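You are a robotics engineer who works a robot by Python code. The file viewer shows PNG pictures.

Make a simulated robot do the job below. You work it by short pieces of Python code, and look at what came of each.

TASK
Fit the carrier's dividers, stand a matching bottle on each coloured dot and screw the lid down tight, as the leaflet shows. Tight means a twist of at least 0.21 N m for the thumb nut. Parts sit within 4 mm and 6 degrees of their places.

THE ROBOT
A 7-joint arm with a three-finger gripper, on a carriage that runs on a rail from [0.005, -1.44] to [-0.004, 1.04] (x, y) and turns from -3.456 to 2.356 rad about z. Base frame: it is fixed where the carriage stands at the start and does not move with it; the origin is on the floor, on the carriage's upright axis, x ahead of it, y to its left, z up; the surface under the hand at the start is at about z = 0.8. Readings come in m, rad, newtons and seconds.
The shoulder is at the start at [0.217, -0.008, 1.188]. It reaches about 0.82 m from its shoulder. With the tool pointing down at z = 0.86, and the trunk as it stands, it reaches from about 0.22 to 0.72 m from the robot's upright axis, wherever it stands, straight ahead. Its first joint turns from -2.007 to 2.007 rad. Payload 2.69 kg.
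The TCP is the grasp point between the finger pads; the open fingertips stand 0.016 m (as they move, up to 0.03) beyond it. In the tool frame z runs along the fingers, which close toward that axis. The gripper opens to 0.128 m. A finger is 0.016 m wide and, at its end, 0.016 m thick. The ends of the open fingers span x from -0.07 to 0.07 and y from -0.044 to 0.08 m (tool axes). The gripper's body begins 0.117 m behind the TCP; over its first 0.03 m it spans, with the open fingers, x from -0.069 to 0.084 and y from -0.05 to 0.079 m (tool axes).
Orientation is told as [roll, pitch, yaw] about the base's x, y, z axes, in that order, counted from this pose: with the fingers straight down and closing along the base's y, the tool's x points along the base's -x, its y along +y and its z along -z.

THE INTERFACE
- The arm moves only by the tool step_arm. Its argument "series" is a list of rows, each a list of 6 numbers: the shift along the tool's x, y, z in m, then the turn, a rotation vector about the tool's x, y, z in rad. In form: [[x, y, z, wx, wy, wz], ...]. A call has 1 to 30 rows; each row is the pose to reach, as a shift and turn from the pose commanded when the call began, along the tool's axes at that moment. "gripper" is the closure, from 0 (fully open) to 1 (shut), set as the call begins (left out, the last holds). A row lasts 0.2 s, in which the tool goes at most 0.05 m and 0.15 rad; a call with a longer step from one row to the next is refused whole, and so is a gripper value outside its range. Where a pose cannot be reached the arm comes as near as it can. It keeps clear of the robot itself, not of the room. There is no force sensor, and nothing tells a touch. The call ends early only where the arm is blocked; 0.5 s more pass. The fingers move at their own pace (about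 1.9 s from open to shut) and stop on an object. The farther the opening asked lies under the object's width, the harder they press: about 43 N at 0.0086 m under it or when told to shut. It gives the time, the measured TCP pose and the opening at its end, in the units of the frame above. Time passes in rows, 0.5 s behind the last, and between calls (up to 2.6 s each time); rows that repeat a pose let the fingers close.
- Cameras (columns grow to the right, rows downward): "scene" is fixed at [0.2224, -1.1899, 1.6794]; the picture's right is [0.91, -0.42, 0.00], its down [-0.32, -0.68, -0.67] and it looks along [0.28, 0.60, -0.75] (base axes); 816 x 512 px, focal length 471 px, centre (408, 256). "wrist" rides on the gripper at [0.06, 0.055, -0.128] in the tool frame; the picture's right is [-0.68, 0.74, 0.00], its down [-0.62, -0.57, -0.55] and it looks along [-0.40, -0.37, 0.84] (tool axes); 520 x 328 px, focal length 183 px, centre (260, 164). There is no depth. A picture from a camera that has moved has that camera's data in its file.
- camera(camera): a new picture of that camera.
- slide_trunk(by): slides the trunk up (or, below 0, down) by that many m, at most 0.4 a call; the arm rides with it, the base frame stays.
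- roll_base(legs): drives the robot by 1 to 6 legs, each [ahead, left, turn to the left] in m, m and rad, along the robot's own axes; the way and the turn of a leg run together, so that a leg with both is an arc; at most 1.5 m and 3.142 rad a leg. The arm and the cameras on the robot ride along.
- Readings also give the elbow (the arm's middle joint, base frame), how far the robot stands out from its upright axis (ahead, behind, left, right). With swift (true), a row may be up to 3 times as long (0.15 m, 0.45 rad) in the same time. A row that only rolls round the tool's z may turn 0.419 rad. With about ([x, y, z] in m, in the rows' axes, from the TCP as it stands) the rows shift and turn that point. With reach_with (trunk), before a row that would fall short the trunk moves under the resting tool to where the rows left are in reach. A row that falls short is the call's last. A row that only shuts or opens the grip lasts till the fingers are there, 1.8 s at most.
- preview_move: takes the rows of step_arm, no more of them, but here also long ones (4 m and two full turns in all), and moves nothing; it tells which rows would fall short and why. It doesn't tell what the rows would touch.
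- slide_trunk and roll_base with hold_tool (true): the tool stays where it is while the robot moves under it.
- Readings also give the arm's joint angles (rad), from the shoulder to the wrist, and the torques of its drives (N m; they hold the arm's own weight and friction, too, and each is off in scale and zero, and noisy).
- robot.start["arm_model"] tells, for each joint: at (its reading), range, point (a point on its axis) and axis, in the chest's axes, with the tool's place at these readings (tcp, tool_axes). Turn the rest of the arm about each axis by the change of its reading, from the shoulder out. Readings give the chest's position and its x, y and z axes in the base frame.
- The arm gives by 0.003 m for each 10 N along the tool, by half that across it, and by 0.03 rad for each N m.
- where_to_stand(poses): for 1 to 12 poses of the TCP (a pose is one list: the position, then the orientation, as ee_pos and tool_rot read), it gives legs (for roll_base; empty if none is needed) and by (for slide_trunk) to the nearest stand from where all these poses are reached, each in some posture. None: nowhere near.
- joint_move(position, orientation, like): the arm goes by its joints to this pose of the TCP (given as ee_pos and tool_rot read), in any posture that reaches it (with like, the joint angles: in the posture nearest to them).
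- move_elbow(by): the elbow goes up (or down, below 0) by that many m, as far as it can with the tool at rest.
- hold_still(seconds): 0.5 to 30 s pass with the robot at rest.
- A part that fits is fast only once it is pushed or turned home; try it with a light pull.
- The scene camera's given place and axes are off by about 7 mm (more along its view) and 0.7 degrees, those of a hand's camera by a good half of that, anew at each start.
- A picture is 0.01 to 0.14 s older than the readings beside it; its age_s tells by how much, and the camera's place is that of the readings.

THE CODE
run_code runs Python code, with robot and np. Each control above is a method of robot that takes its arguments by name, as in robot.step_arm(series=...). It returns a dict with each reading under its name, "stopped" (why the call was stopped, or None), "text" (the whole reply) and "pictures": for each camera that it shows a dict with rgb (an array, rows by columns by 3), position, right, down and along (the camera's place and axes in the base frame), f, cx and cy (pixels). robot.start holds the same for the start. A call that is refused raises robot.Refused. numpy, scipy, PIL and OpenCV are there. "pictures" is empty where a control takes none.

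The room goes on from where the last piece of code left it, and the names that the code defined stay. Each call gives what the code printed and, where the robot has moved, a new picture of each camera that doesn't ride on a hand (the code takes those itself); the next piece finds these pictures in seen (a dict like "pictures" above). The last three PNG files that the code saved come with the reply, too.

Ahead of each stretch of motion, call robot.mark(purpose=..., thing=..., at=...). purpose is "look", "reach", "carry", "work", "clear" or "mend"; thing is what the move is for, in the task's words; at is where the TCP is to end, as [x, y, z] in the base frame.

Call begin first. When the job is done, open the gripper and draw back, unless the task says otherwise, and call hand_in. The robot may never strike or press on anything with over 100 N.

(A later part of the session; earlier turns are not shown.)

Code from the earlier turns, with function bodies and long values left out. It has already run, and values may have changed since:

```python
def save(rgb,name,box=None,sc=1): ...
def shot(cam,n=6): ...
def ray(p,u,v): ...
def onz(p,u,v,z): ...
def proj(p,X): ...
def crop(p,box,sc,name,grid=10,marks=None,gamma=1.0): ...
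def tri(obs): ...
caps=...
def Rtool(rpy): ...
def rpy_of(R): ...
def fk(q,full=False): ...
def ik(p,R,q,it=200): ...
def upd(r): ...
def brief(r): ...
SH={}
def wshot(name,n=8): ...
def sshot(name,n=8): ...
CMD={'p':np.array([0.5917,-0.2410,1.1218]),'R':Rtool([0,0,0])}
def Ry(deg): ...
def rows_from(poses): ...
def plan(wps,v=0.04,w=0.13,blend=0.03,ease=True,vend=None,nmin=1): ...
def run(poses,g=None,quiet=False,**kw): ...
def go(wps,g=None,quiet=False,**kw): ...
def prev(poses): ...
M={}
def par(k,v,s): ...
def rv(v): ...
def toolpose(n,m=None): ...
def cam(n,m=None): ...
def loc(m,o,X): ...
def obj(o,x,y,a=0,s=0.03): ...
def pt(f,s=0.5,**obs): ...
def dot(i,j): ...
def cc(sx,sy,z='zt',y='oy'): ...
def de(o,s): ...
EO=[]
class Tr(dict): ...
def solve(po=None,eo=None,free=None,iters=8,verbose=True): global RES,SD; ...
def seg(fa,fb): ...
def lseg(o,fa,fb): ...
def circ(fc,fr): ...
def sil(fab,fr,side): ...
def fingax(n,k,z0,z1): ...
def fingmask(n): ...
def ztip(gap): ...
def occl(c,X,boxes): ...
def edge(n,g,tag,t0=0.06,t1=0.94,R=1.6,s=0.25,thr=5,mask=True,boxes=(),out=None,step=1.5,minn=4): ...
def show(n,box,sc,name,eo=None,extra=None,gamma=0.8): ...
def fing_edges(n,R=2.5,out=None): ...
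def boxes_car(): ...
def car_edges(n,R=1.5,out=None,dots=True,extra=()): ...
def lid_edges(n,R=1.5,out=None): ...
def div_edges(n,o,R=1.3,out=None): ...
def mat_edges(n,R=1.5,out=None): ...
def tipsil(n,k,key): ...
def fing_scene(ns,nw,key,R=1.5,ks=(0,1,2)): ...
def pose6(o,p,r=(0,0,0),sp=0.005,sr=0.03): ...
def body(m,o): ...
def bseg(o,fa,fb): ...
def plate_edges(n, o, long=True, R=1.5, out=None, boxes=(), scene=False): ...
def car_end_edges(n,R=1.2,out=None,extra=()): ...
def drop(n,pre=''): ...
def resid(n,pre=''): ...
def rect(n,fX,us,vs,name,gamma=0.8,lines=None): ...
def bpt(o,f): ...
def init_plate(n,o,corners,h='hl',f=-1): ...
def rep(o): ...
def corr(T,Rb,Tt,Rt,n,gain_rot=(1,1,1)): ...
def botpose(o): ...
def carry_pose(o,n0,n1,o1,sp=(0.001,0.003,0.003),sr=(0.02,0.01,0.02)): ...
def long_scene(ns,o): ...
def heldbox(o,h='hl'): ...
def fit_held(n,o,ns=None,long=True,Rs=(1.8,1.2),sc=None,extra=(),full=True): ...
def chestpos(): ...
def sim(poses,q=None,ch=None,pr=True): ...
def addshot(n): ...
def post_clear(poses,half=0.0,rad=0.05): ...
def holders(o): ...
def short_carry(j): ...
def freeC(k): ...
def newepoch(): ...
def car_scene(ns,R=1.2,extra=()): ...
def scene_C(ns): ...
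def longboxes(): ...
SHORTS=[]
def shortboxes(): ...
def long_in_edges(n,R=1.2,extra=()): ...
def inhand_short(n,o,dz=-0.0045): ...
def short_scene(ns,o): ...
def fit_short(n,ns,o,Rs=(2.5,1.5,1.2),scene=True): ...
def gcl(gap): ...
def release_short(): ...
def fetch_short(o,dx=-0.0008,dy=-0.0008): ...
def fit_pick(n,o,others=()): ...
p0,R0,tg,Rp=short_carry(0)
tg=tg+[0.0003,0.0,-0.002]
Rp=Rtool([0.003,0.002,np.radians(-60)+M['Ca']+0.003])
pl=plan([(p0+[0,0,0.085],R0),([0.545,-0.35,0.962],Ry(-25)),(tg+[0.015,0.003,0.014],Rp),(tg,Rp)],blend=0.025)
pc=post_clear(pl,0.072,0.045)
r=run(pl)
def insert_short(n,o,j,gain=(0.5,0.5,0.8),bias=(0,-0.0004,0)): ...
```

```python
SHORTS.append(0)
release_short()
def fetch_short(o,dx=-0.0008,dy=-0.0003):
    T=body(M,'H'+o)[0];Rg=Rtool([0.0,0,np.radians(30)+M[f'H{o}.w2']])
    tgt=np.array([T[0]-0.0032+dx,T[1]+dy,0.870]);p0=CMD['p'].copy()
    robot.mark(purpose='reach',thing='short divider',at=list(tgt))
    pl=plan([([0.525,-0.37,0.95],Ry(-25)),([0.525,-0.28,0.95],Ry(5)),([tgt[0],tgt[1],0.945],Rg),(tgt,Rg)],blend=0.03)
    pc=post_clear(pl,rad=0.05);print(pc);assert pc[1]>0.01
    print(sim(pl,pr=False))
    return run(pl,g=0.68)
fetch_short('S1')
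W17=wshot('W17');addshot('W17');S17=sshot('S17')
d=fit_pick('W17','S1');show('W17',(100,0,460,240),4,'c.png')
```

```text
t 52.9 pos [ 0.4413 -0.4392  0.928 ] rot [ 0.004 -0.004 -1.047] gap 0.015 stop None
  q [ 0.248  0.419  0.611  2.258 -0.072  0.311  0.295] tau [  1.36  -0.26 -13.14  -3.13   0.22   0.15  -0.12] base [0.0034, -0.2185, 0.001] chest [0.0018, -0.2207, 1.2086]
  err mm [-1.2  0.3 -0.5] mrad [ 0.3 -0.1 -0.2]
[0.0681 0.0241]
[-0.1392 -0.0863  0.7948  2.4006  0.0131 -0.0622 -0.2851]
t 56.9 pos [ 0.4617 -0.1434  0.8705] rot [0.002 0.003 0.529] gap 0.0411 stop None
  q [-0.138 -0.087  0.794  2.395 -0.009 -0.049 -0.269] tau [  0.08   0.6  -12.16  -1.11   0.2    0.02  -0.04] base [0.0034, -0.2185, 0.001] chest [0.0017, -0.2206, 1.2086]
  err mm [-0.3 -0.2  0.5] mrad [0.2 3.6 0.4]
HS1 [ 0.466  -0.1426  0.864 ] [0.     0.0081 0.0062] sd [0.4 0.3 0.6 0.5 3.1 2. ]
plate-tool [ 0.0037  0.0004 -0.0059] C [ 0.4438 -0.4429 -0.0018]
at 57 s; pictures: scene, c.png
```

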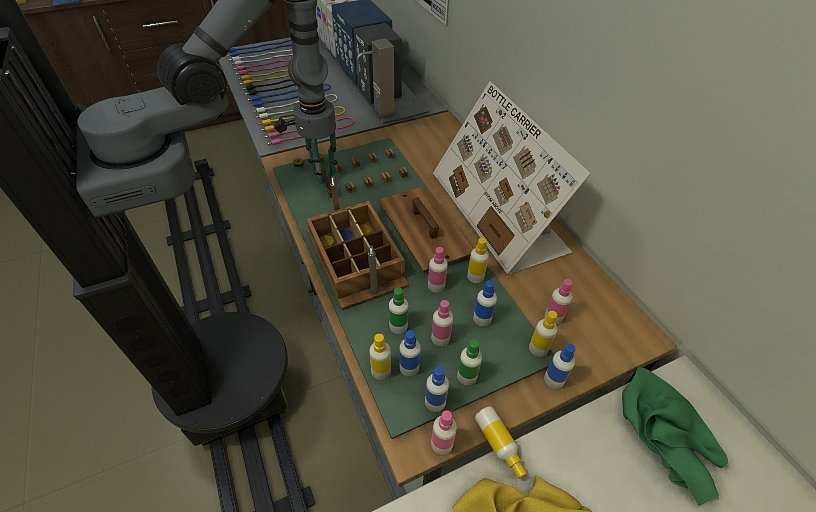

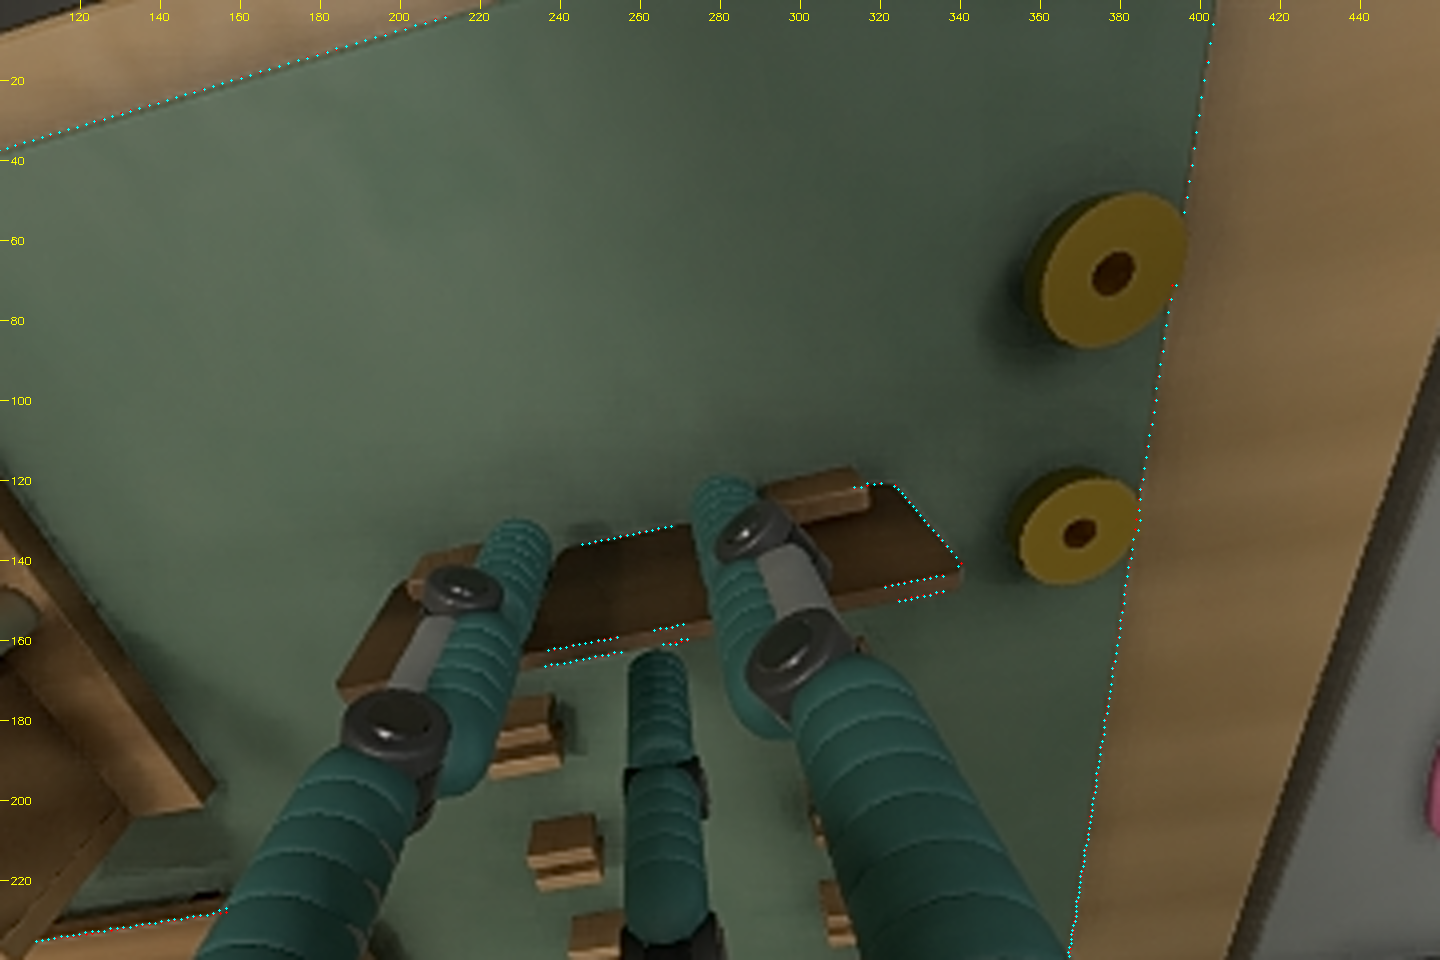

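```python
r=run([(CMD['p']+[0.0004,0.0003,0],CMD['R'])]*4,g=1.0,quiet=True);print(r['finger_gap'])
p0,R0,tg,Rp=short_carry(1);tg=tg+[-0.0005,0.0,-0.002];Rp=Rtool([0.004,-0.002,np.radians(-60)+M['Ca']+0.003])
pl=plan([(p0+[0,0,0.085],R0),([0.535,-0.27,0.962],Ry(5)),([0.535,-0.375,0.96],Ry(-40)),(tg+[0.015,-0.002,0.014],Rp),(tg,Rp)],blend=0.025)
pc=post_clear(pl,0.072,0.045);print(pc);assert pc.min()>0.012
r=run(pl)
W18=wshot('W18');addshot('W18');S18=sshot('S18')
inhand_short('W18','H18');fit_short('W18','S18','H18',Rs=(2.5,2,1.5,1.2));resid('W18','H18')
show('W18',(150,0,360,200),7,'a.png')
```

```text
0.0083
[0.0386 0.0176]
t 62.5 pos [ 0.4435 -0.3893  0.9431] rot [ 0.001 -0.004 -1.044] gap 0.008 stop None
  q [ 0.145  0.421  0.524  2.354 -0.084  0.302  0.41 ] tau [  0.74   0.27 -11.85  -3.31   0.2    0.12  -0.04] base [0.0034, -0.2185, 0.001] chest [0.0018, -0.2205, 1.2086]
  err mm [0.2 0.7 0.1] mrad [-3.2  1.6  1.4]
H18 [ 0.4433 -0.3925  0.9376] [ 0.0068  0.0054 -1.5697] sd [0.3 0.2 0.3 3.3 3.5 2.2]
C [0.4438, -0.4432, -0.003, 0.0001, 0.0002, -0.025, 0.0246, 0.0042, 0.8768] tool [ 0.4438 -0.389   0.9428]
bottom in carrier frame [-0.0006  0.0511  0.883 ] rel rot [ 0.0078 -0.0009  0.0041]
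H18top-1   n= 16 med=-0.12 first=-0.13 last=-0.09 sd=0.07 at [200. 170.]
H18top1    n= 11 med=-0.11 first=-0.46 last=-0.06 sd=0.29 at [200. 174.]
H18top-1   n= 26 med=-0.16 first=-0.27 last=-0.05 sd=0.10 at [316. 148.]
H18top1    n= 24 med=-0.01 first=-0.07 last=-0.18 sd=0.20 at [318. 152.]
H18bot     n= 16 med=+0.20 first=-0.32 last=-0.06 sd=0.36 at [217. 142.]
H18bot     n=  6 med=+0.32 first=+0.20 last=+0.46 sd=0.21 at [256. 134.]
H18bot     n= 20 med=-0.02 first=+0.36 last=+0.01 sd=0.27 at [305. 124.]
H18end-1   n= 18 med=+0.49 first=+0.76 last=+0.07 sd=0.29 at [192. 157.]
H18end1    n= 17 med=-0.08 first=-0.32 last=+0.04 sd=0.15 at [330. 130.]
at 62 s; pictures: scene, a.png
```

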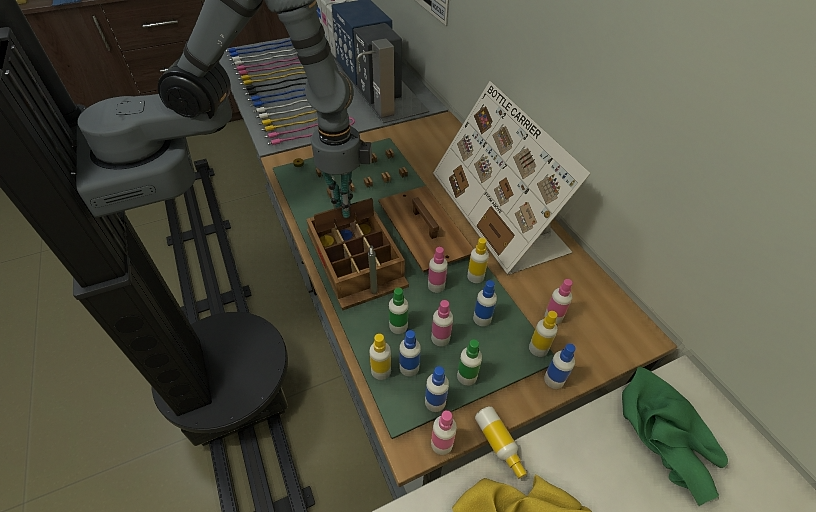

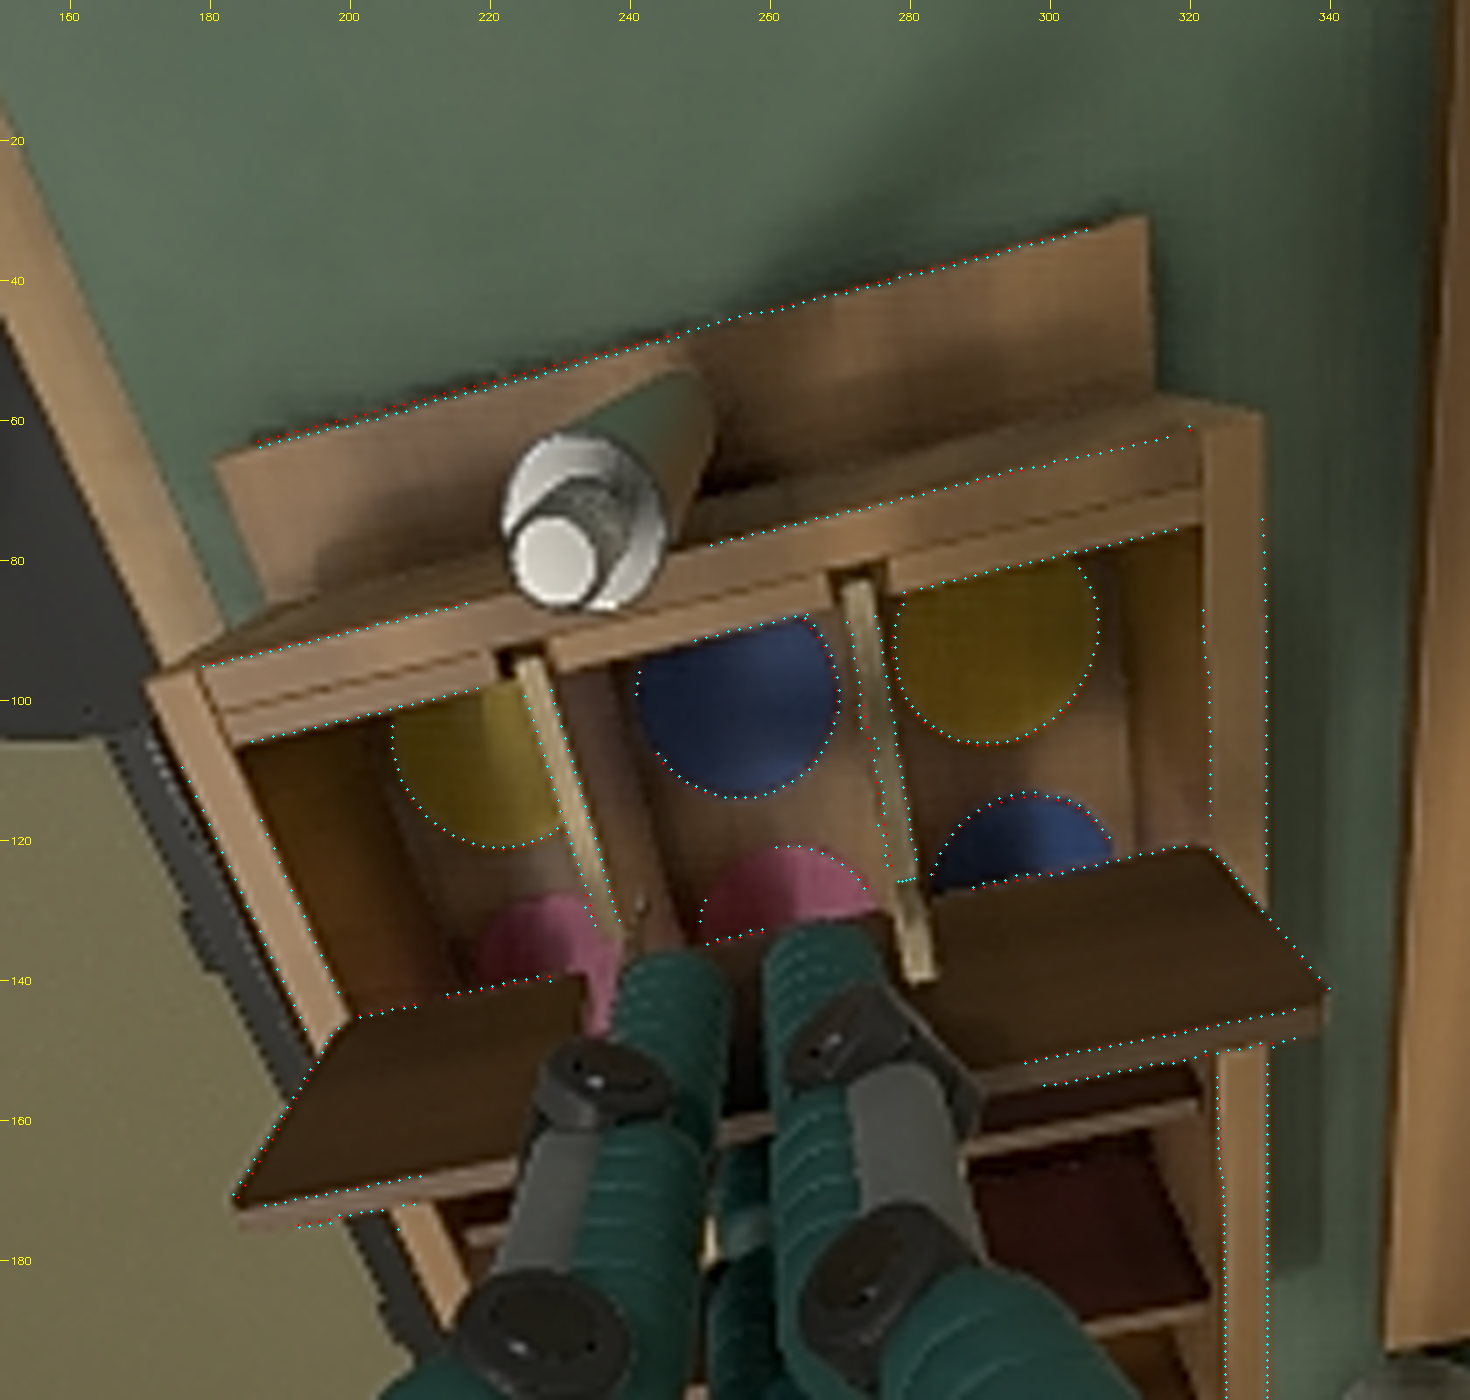

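```python
ok=insert_short('W18','H18',1,gain=(0.3,0.3,0.7))
W19=wshot('W19');addshot('W19');S19=sshot('S19')
inhand_short('W19','H19');fit_short('W19','S19','H19',scene=False)
show('W19',(130,0,400,230),5,'a.png')
```

```text
corr [ 0.0006 -0.0012 -0.002 ] [ 0.0026 -0.0039 -1.0473]
t 63.6 pos [ 0.4437 -0.3907  0.9298] rot [ 0.001 -0.004 -1.042] gap 0.008 stop None
  q [ 0.143  0.429  0.579  2.347 -0.072  0.244  0.419] tau [  0.85   0.43 -11.52  -3.02   0.35   0.03  -0.07] base [0.0034, -0.2185, 0.001] chest [0.0019, -0.2206, 1.2086]
  err mm [-0.3  0.5  0.8] mrad [-0.9  1.3  5.3]
t 65.2 pos [ 0.4443 -0.391   0.8811] rot [-0.001 -0.004 -1.042] gap 0.008 stop None
  q [ 0.117  0.464  0.763  2.318 -0.066  0.068  0.492] tau [ 0.88  0.83 -9.54 -1.59  0.28  0.11 -0.1 ] base [0.0034, -0.2185, 0.001] chest [-0.0005, -0.2209, 1.2087]
  err mm [0.3 0.2 2.4] mrad [-1.9  3.   5.3]
H19 [ 0.4446 -0.3932  0.8769] [ 0.0007  0.0022 -1.5678] sd [0.4 0.4 0.7 4.2 6.2 3.7]
C [0.4438, -0.443, -0.0021, 0.0001, 0.0002, -0.0249, 0.0247, 0.0042, 0.877] tool [ 0.4451 -0.3903  0.8811]
bottom in carrier frame [0.0007 0.0499 0.8223] rel rot [0.0018 0.0009 0.0052]
at 65 s; pictures: scene, a.png
```

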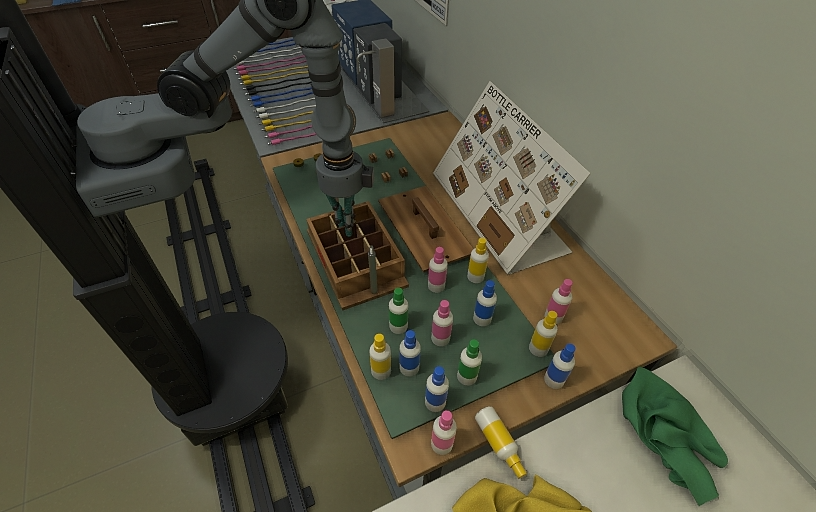

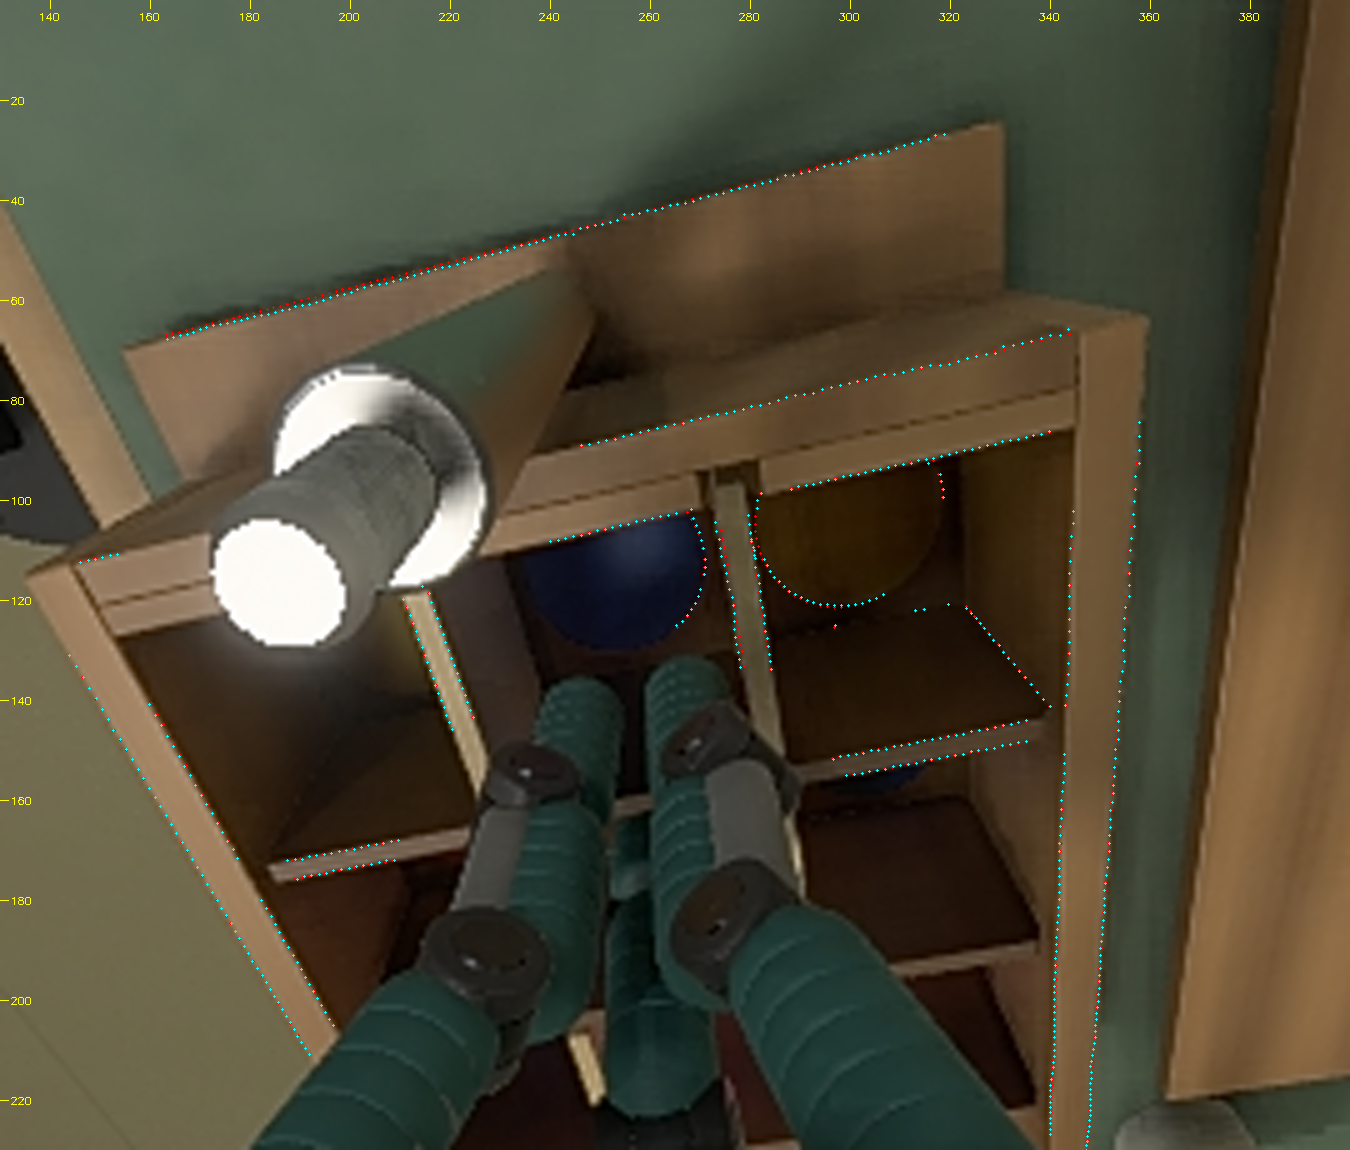

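```python
SHORTS.append(1)
BN=list(caps)
for k in BN:
    X=onz(cam('S0'),*caps[k],0.932);obj('b'+k,X[0],X[1],0,0.02);print(k,X)
crop(SH['W12'],(320,110,520,300),6,'a.png',10,gamma=0.8)
crop(SH['W4'],(0,100,220,328),5,'b.png',10,gamma=0.8)
# side view of P1 in the scene picture
c=cam('S0');T=np.array([M['bP2x'],M['bP2y'],0]);w=c['position']-T;w[2]=0;w/=np.linalg.norm(w);e=np.array([-w[1],w[0],0])
rect('S0',lambda U,V:T+U[...,None]*e+V[...,None]*np.array([0,0,1.]),np.arange(-.04,.04,.0002),np.arange(.96,.77,-.0002),'c.png');
```

```text
P1 [ 0.5854 -0.6012  0.932 ]
Y1 [ 0.6844 -0.6147  0.932 ]
B1 [ 0.6365 -0.7246  0.932 ]
G1 [ 0.4597 -0.666   0.932 ]
P2 [ 0.5291 -0.731   0.932 ]
P3 [ 0.7821 -0.7871  0.932 ]
Y2 [ 0.7058 -0.8388  0.932 ]
B2 [ 0.692  -0.9115  0.932 ]
Y3 [ 0.3841 -0.7492  0.932 ]
B3 [ 0.4393 -0.7657  0.932 ]
G2 [ 0.5366 -0.8323  0.932 ]
B4 [ 0.4538 -0.8537  0.932 ]
P4 [ 0.428  -0.9301  0.932 ]
at 65 s; pictures: a.png, b.png, c.png
```

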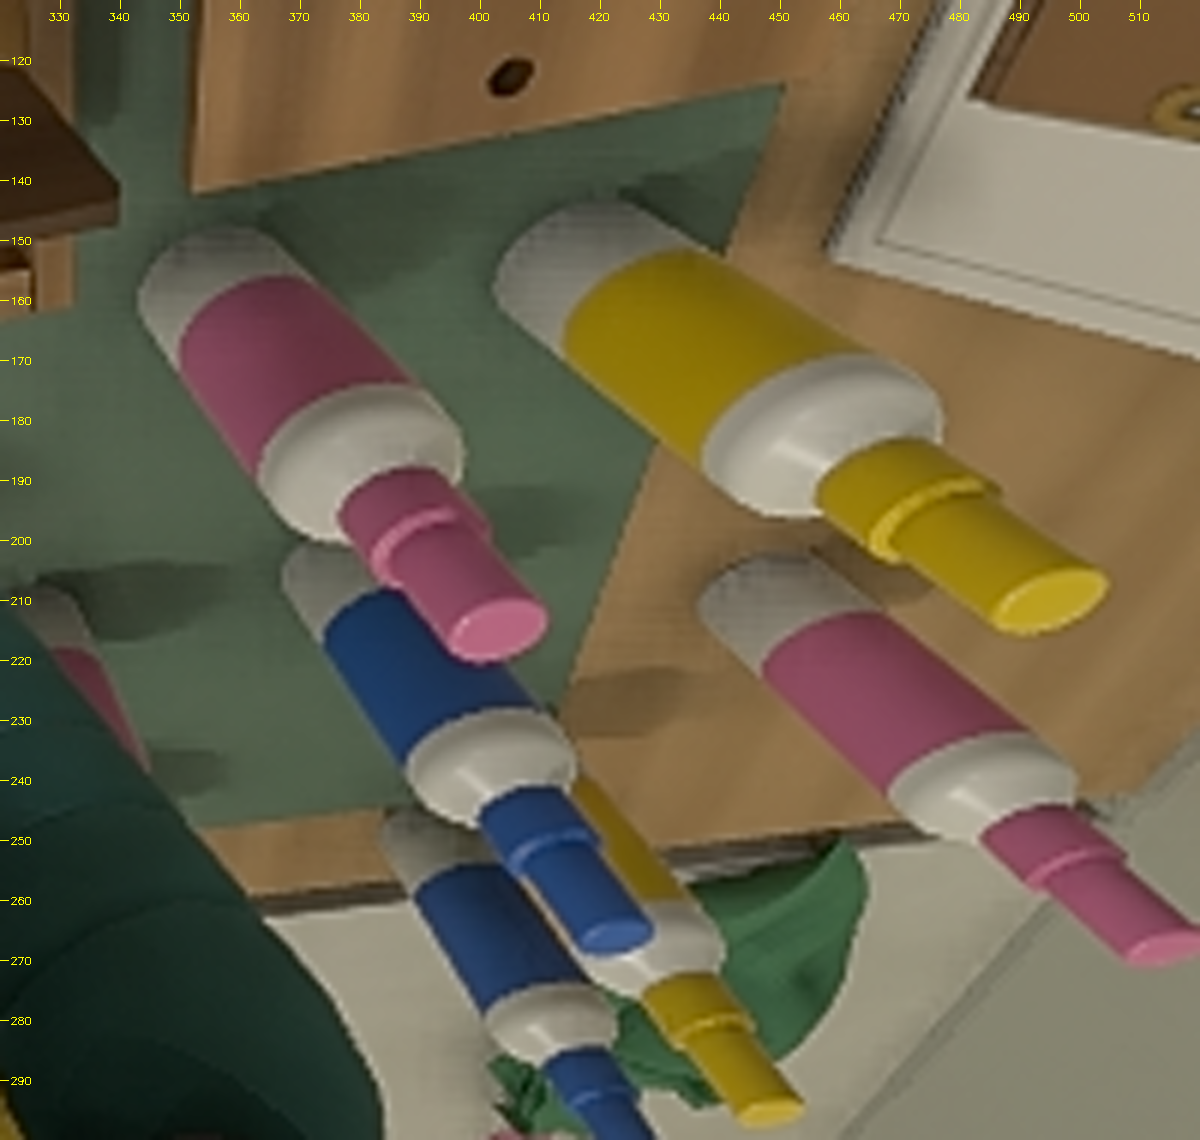

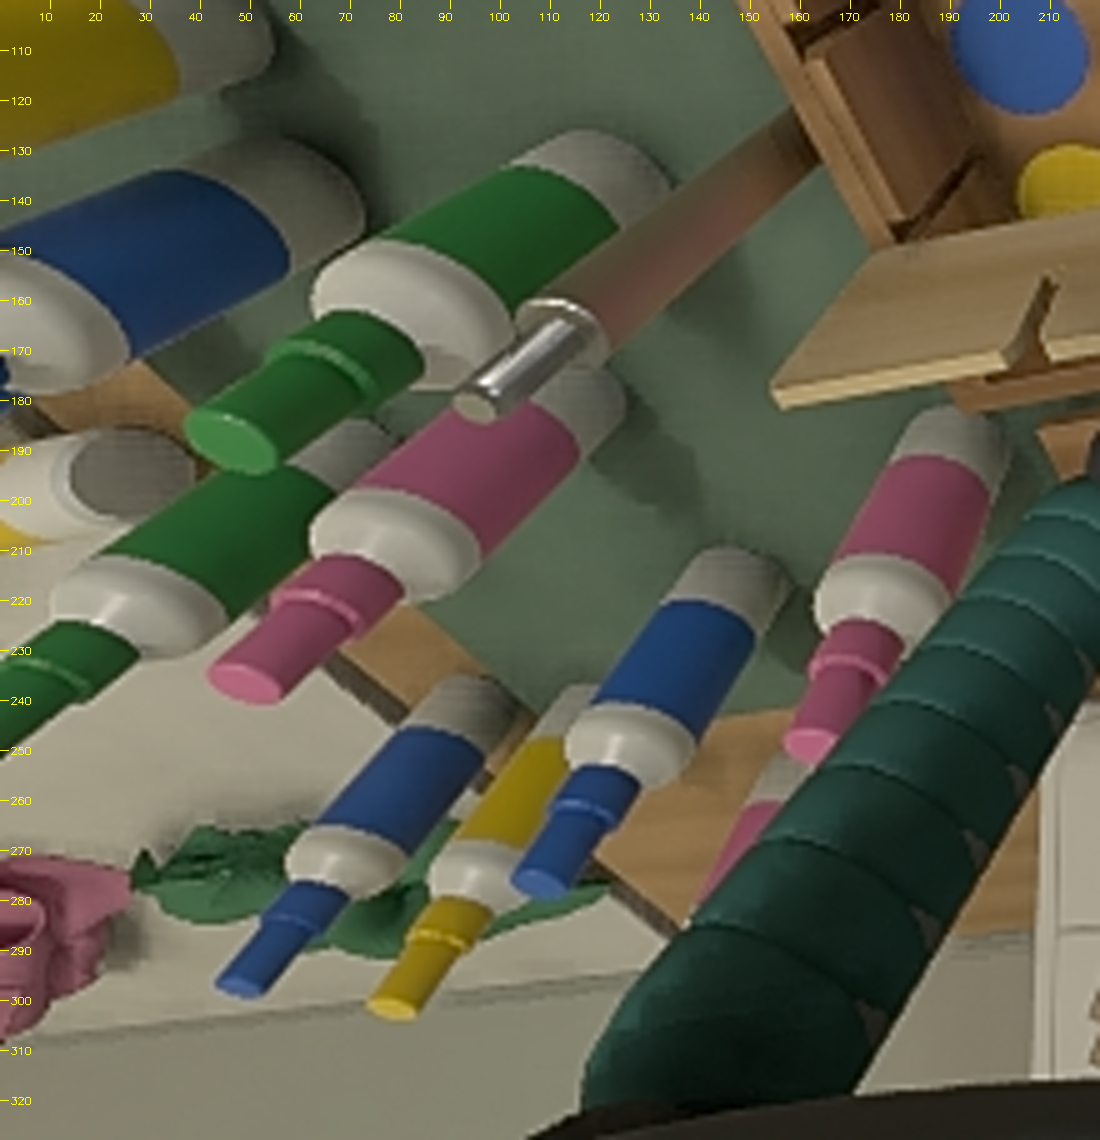

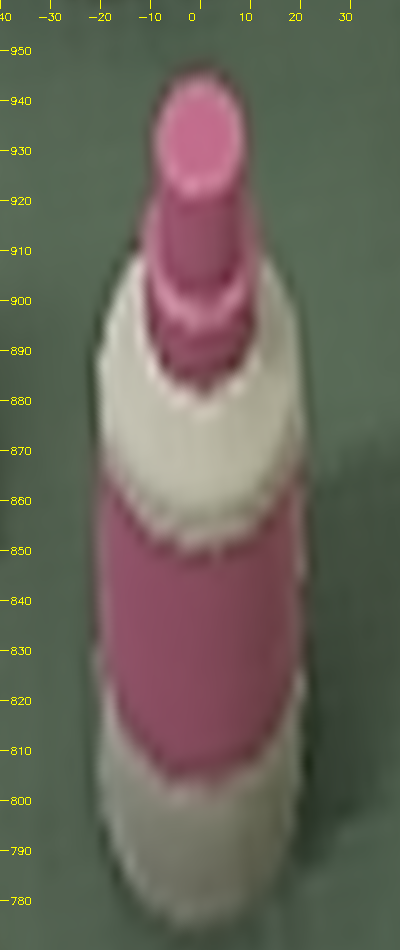

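```python
for k,v in dict(rb=.0205,rc=.009,rcol=.011,bh=.126,hcol=.104,hcol0=.090,hl1=.070,hl0=.025).items(): par(k,v,0.004)
def bz(k,m): return m['zm']-(0.002 if k in('P3','B2','P4') else 0)
def bax(k,h0,h1): return lambda m:(np.array([m['b'+k+'x'],m['b'+k+'y'],bz(k,m)+h0(m)]),np.array([m['b'+k+'x'],m['b'+k+'y'],bz(k,m)+h1(m)]))
def bcirc(k,h,r): return circ(lambda m:[m['b'+k+'x'],m['b'+k+'y'],bz(k,m)+m[h]],lambda m:m[r])
def bboxes(ex,live=None): return [b for k in (live or BN) if k!=ex for b in (('b'+k,[-.02,-.02,.8],[.02,.02,.89]),('b'+k,[-.01,-.01,.8],[.01,.01,.934]))]
def bottle_edges(n,k,R=1.5,live=None,extra=()):
    B=bboxes(k,live)+list(extra)+boxes_car();c=cam(n);s=0.3
    a=np.arctan2(c['position'][1]-M['b'+k+'y'],c['position'][0]-M['b'+k+'x'])/2/np.pi
    edge(n,bcirc(k,'bh','rc'),k+'top',0,0.97,R=R,boxes=B,step=1,s=s)
    for sd_ in (-1,1):
        edge(n,sil(bax(k,lambda m:m['hcol']+.006,lambda m:m['bh']-.001),lambda m:m['rc'],sd_),k+'cap',0,1,R=R,boxes=B,step=1,s=s)
        edge(n,sil(bax(k,lambda m:0.008,lambda m:m['hl1']),lambda m:m['rb'],sd_),k+'body',0,1,R=R,boxes=B,s=s)
    edge(n,bcirc(k,'hl1','rb'),k+'l1',a-.18,a+.18,R=R,boxes=B,s=s)
    edge(n,bcirc(k,'hl0','rb'),k+'l0',a-.18,a+.18,R=R,boxes=B,s=s)
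    edge(n,bcirc(k,'hcol0','rcol'),k+'c0',a-.18,a+.18,R=R,boxes=B,s=s,step=1)
newepoch()
shape=('rb','rc','rcol','bh','hcol0','hl1','hl0')
WS=('W4','W9','W12','W13','W15','W1')
for R_ in (3,2,1.4,1.2):
    EO.clear()
    for k in BN:
        bottle_edges('S0',k,min(R_,2))
        for n in WS: bottle_edges(n,k,R_)
    solve([],None,free=lambda k:k in shape or (k[0]=='b' and k[1:3] in BN),verbose=R_<1.3)
show('S0',(350,220,610,500),4,'a.png');show('W12',(320,110,520,300),5,'b.png');show('W4',(0,100,220,328),4,'c.png')
```

```text
bB1x=0.6348(0.1)  bB1y=-0.7266(0.1)  bB2x=0.6952(0.1)  bB2y=-0.9095(0.1)  bB3x=0.4382(0.1)  bB3y=-0.7679(0.2)  bB4x=0.4523(0.1)  bB4y=-0.8563(0.2)  bG1x=0.4589(0.1)  bG1y=-0.6681(0.1)  bG2x=0.5359(0.1)  bG2y=-0.8342(0.2)  bP1x=0.5842(0.1)  bP1y=-0.6031(0.1)  bP2x=0.5280(0.1)  bP2y=-0.7328(0.2)  bP3x=0.7872(0.1)  bP3y=-0.7836(0.1)  bP4x=0.4292(0.2)  bP4y=-0.9292(0.2)  bY1x=0.6822(0.1)  bY1y=-0.6169(0.1)  bY2x=0.7042(0.1)  bY2y=-0.8403(0.1)  bY3x=0.3830(0.1)  bY3y=-0.7512(0.2)  bh=0.1290(0.1)  hcol0=0.0946(0.1)  hl0=0.0252(0.1)  hl1=0.0706(0.1)  rb=0.0199(0.0)  rc=0.0086(0.0)  rcol=0.0110(0.1)
at 65 s; pictures: a.png, b.png, c.png
```

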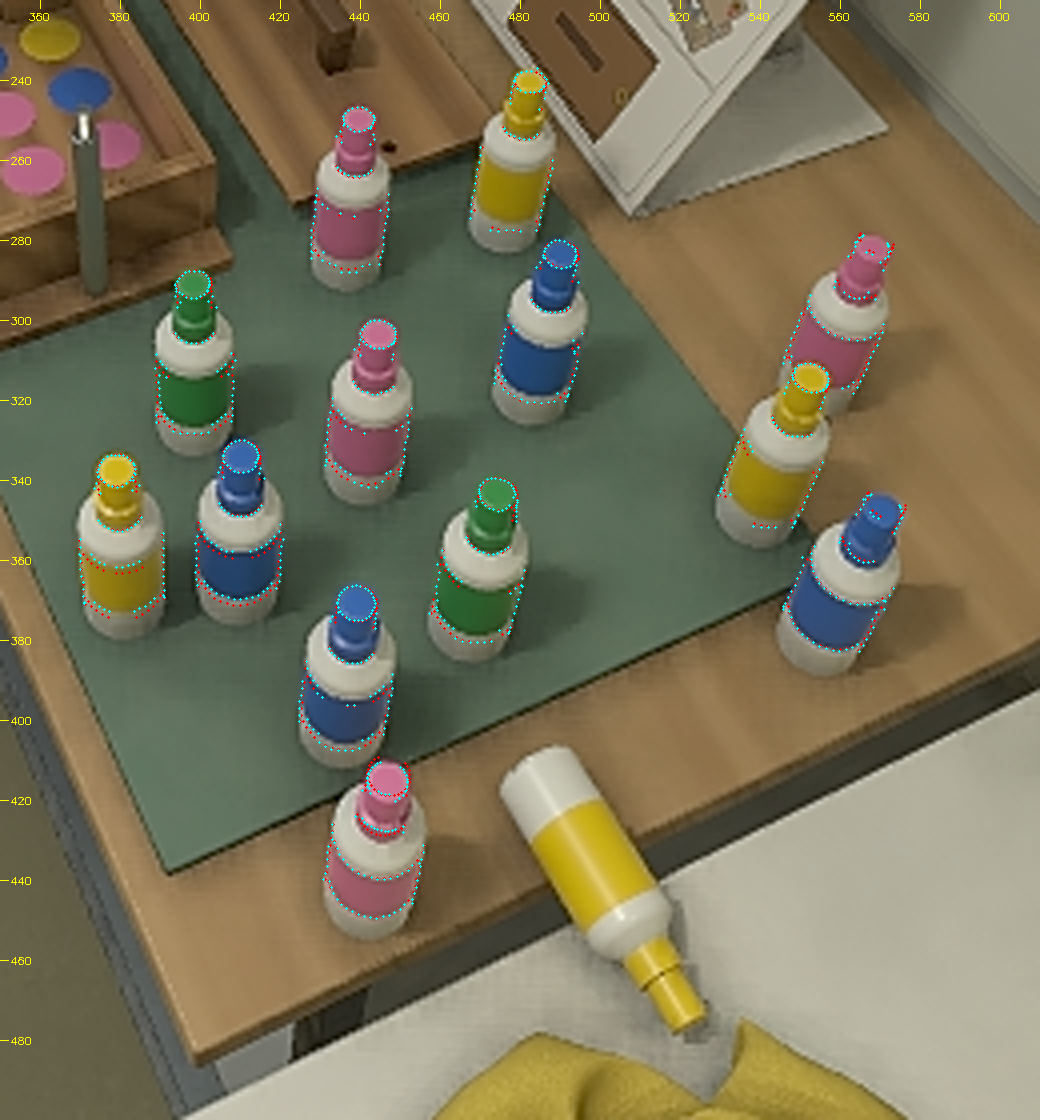

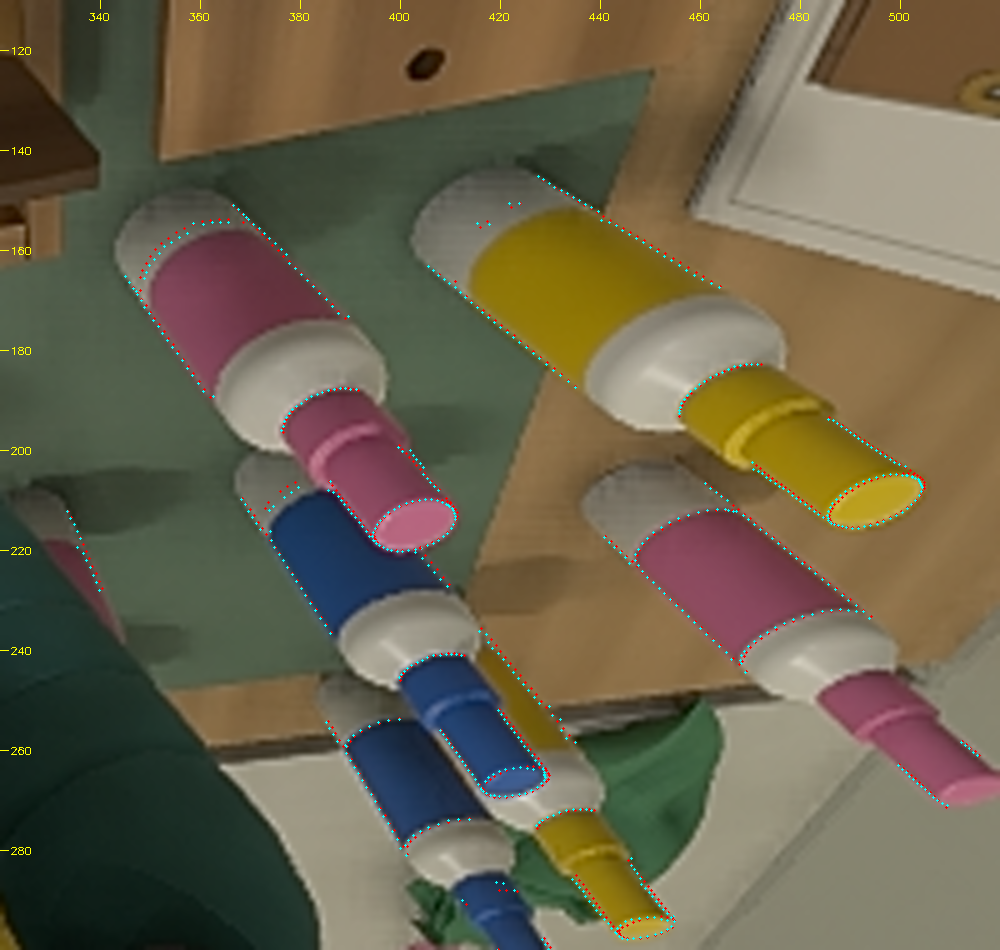

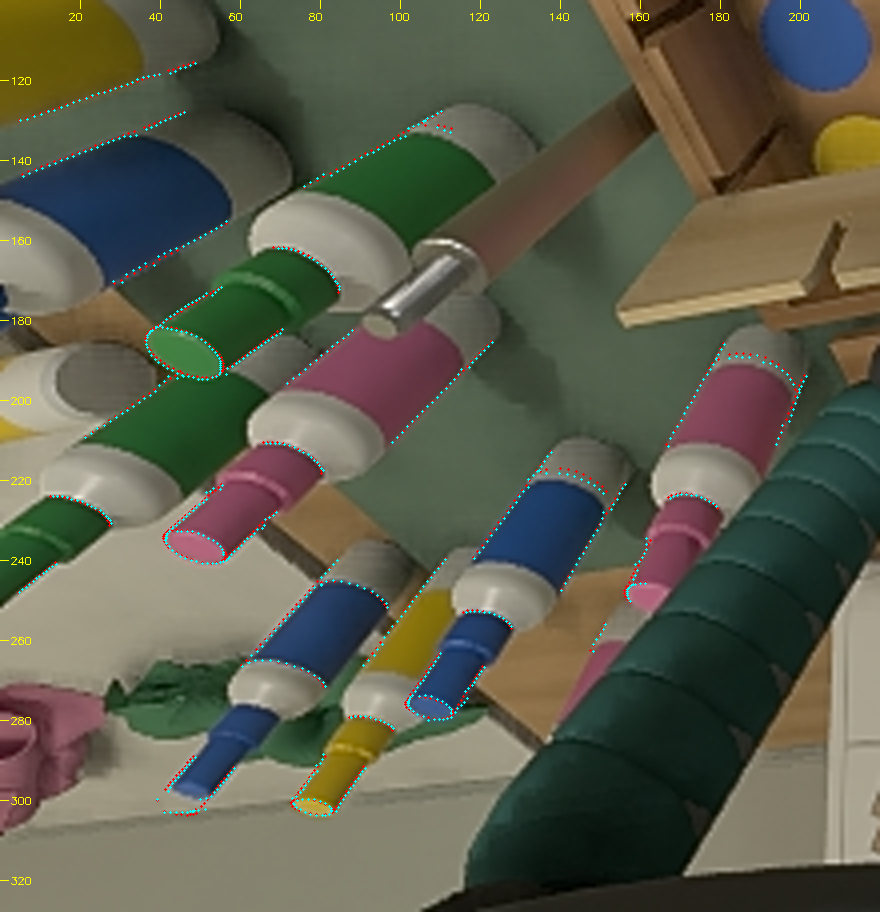

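```python
par('mt',0.006,0.003);par('hl0',0.031,0.003);par('hl1',0.076,0.003)
def bz(k,m): return m['zm']-(m['mt'] if k in('P3','B2','P4') else 0)
for k in ('P3','B2','P4'):
    X=onz(cam('S0'),*caps[k],0.9296);M['b'+k+'x'],M['b'+k+'y']=X[:2]
for R_ in (2.5,1.6,1.2):
    EO.clear()
    for k in BN:
        bottle_edges('S0',k,min(R_,1.6))
        for n in WS: bottle_edges(n,k,R_)
    solve([],None,free=lambda k:k in shape+('mt',) or (k[0]=='b' and k[1:3] in BN),verbose=R_<1.3)
# bottle as a free rigid body: origin at cap top, z up along the axis
def fbax(o,h0,h1): return lambda m:(lambda T,R:(T+R[:,2]*(h0(m)-m['bh']),T+R[:,2]*(h1(m)-m['bh'])))(*body(m,o))
def fbcirc(o,h,r):
    def f(m,c,t):
        T,R=body(m,o);return T+np.c_[m[r]*np.cos(2*np.pi*t),m[r]*np.sin(2*np.pi*t),0*t+m[h]-m['bh']]@R.T
    return f
def free_bottle_edges(n,o,R=1.5,boxes=(),top=True,s=0.3,cap=True):
    c=cam(n);T,Rb=body(M,o);cl=Rb.T@(c['position']-T);a=np.arctan2(cl[1],cl[0])/2/np.pi;kw=dict(R=R,boxes=list(boxes),s=s)
    if top:
        if cl[2]>0: edge(n,fbcirc(o,'bh','rc'),o+'top',0,0.97,step=1,**kw)
        else: edge(n,fbcirc(o,'bh','rc'),o+'top',a-.2,a+.2,step=1,**kw)
    for sd_ in (-1,1):
        if cap: edge(n,sil(fbax(o,lambda m:0.112,lambda m:m['bh']-.001),lambda m:m['rc'],sd_),o+'cap',0,1,step=1,**kw)
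        edge(n,sil(fbax(o,lambda m:0.008,lambda m:m['hl1']),lambda m:m['rb'],sd_),o+'body',0,1,**kw)
    for h in ('hl0','hl1'): edge(n,fbcirc(o,h,'rb'),o+h,a-.18,a+.18,**kw)
c=cam('S0');Ta=onz(c,522,474.5,0.821);Tb=onz(c,484,412,0.821);ax=(Ta-Tb)/np.linalg.norm(Ta-Tb);print(Ta,Tb,np.linalg.norm(Ta-Tb))
def rot_to(ax):
    v=np.cross([0,0,1],ax);return v/np.linalg.norm(v)*np.arccos(ax[2])
pose6('Y4',Ta,rot_to(ax),(0.01,0.01,0.003),0.1)
for R_ in (3,2,1.2):
    drop('S0','Y4');drop('W4','Y4');drop('W9','Y4');free_bottle_edges('S0','Y4',R_)
    if R_<3:
        for n in ('W4','W9'): free_bottle_edges(n,'Y4',R_,boxes=bboxes(None),top=False,cap=False)
    solve([],[e for e in EO if e[5].startswith('Y4')],free=lambda k:k.startswith('Y4.'),verbose=False)
T,Rb=body(M,'Y4');print('cap',T,'axis',Rb[:,2],'foot',T-Rb[:,2]*M['bh']);rep('Y4')
show('S0',(410,340,610,512),6,'a.png');show('W12',(320,110,520,300),5,'b.png')
c=cam('S0');print('table corners',[onz(c,*a,0.8006) for a in((400,484),(610,380))],'white',[onz(c,*a,0.8006) for a in((398,499),(610,393))])
```

```text
bB1x=0.6347(0.1)  bB1y=-0.7264(0.1)  bB2x=0.6954(0.1)  bB2y=-0.9096(0.1)  bB3x=0.4383(0.1)  bB3y=-0.7681(0.1)  bB4x=0.4523(0.1)  bB4y=-0.8562(0.2)  bG1x=0.4589(0.1)  bG1y=-0.6681(0.1)  bG2x=0.5356(0.1)  bG2y=-0.8339(0.1)  bP1x=0.5842(0.1)  bP1y=-0.6029(0.1)  bP2x=0.5280(0.1)  bP2y=-0.7327(0.1)  bP3x=0.7874(0.1)  bP3y=-0.7837(0.1)  bP4x=0.4292(0.1)  bP4y=-0.9293(0.2)  bY1x=0.6822(0.1)  bY1y=-0.6168(0.1)  bY2x=0.7042(0.1)  bY2y=-0.8403(0.1)  bY3x=0.3831(0.1)  bY3y=-0.7513(0.1)  bh=0.1290(0.1)  hcol0=0.0947(0.1)  hl0=0.0320(0.1)  hl1=0.0775(0.1)  mt=0.0090(0.1)  rb=0.0200(0.0)  rc=0.0086(0.0)  rcol=0.0111(0.1)
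[ 0.5263 -1.0388  0.821 ] [ 0.5243 -0.9151  0.821 ] 0.12363658223355169
cap [ 0.525  -1.0421  0.8234] axis [ 0.0026 -0.999   0.0453] foot [ 0.5246 -0.9133  0.8176]
Y4 [ 0.525  -1.0421  0.8234] [ 1.5254  0.0138 -0.0102] sd [ 0.4  0.2  0.7  8.6 69.2 72.4]
table corners [array([ 0.3311, -0.9598,  0.8006]), array([ 0.7994, -0.9568,  0.8006])] white [array([ 0.3182, -0.9802,  0.8006]), array([ 0.7802, -0.979 ,  0.8006])]
at 65 s; pictures: a.png, b.png
```

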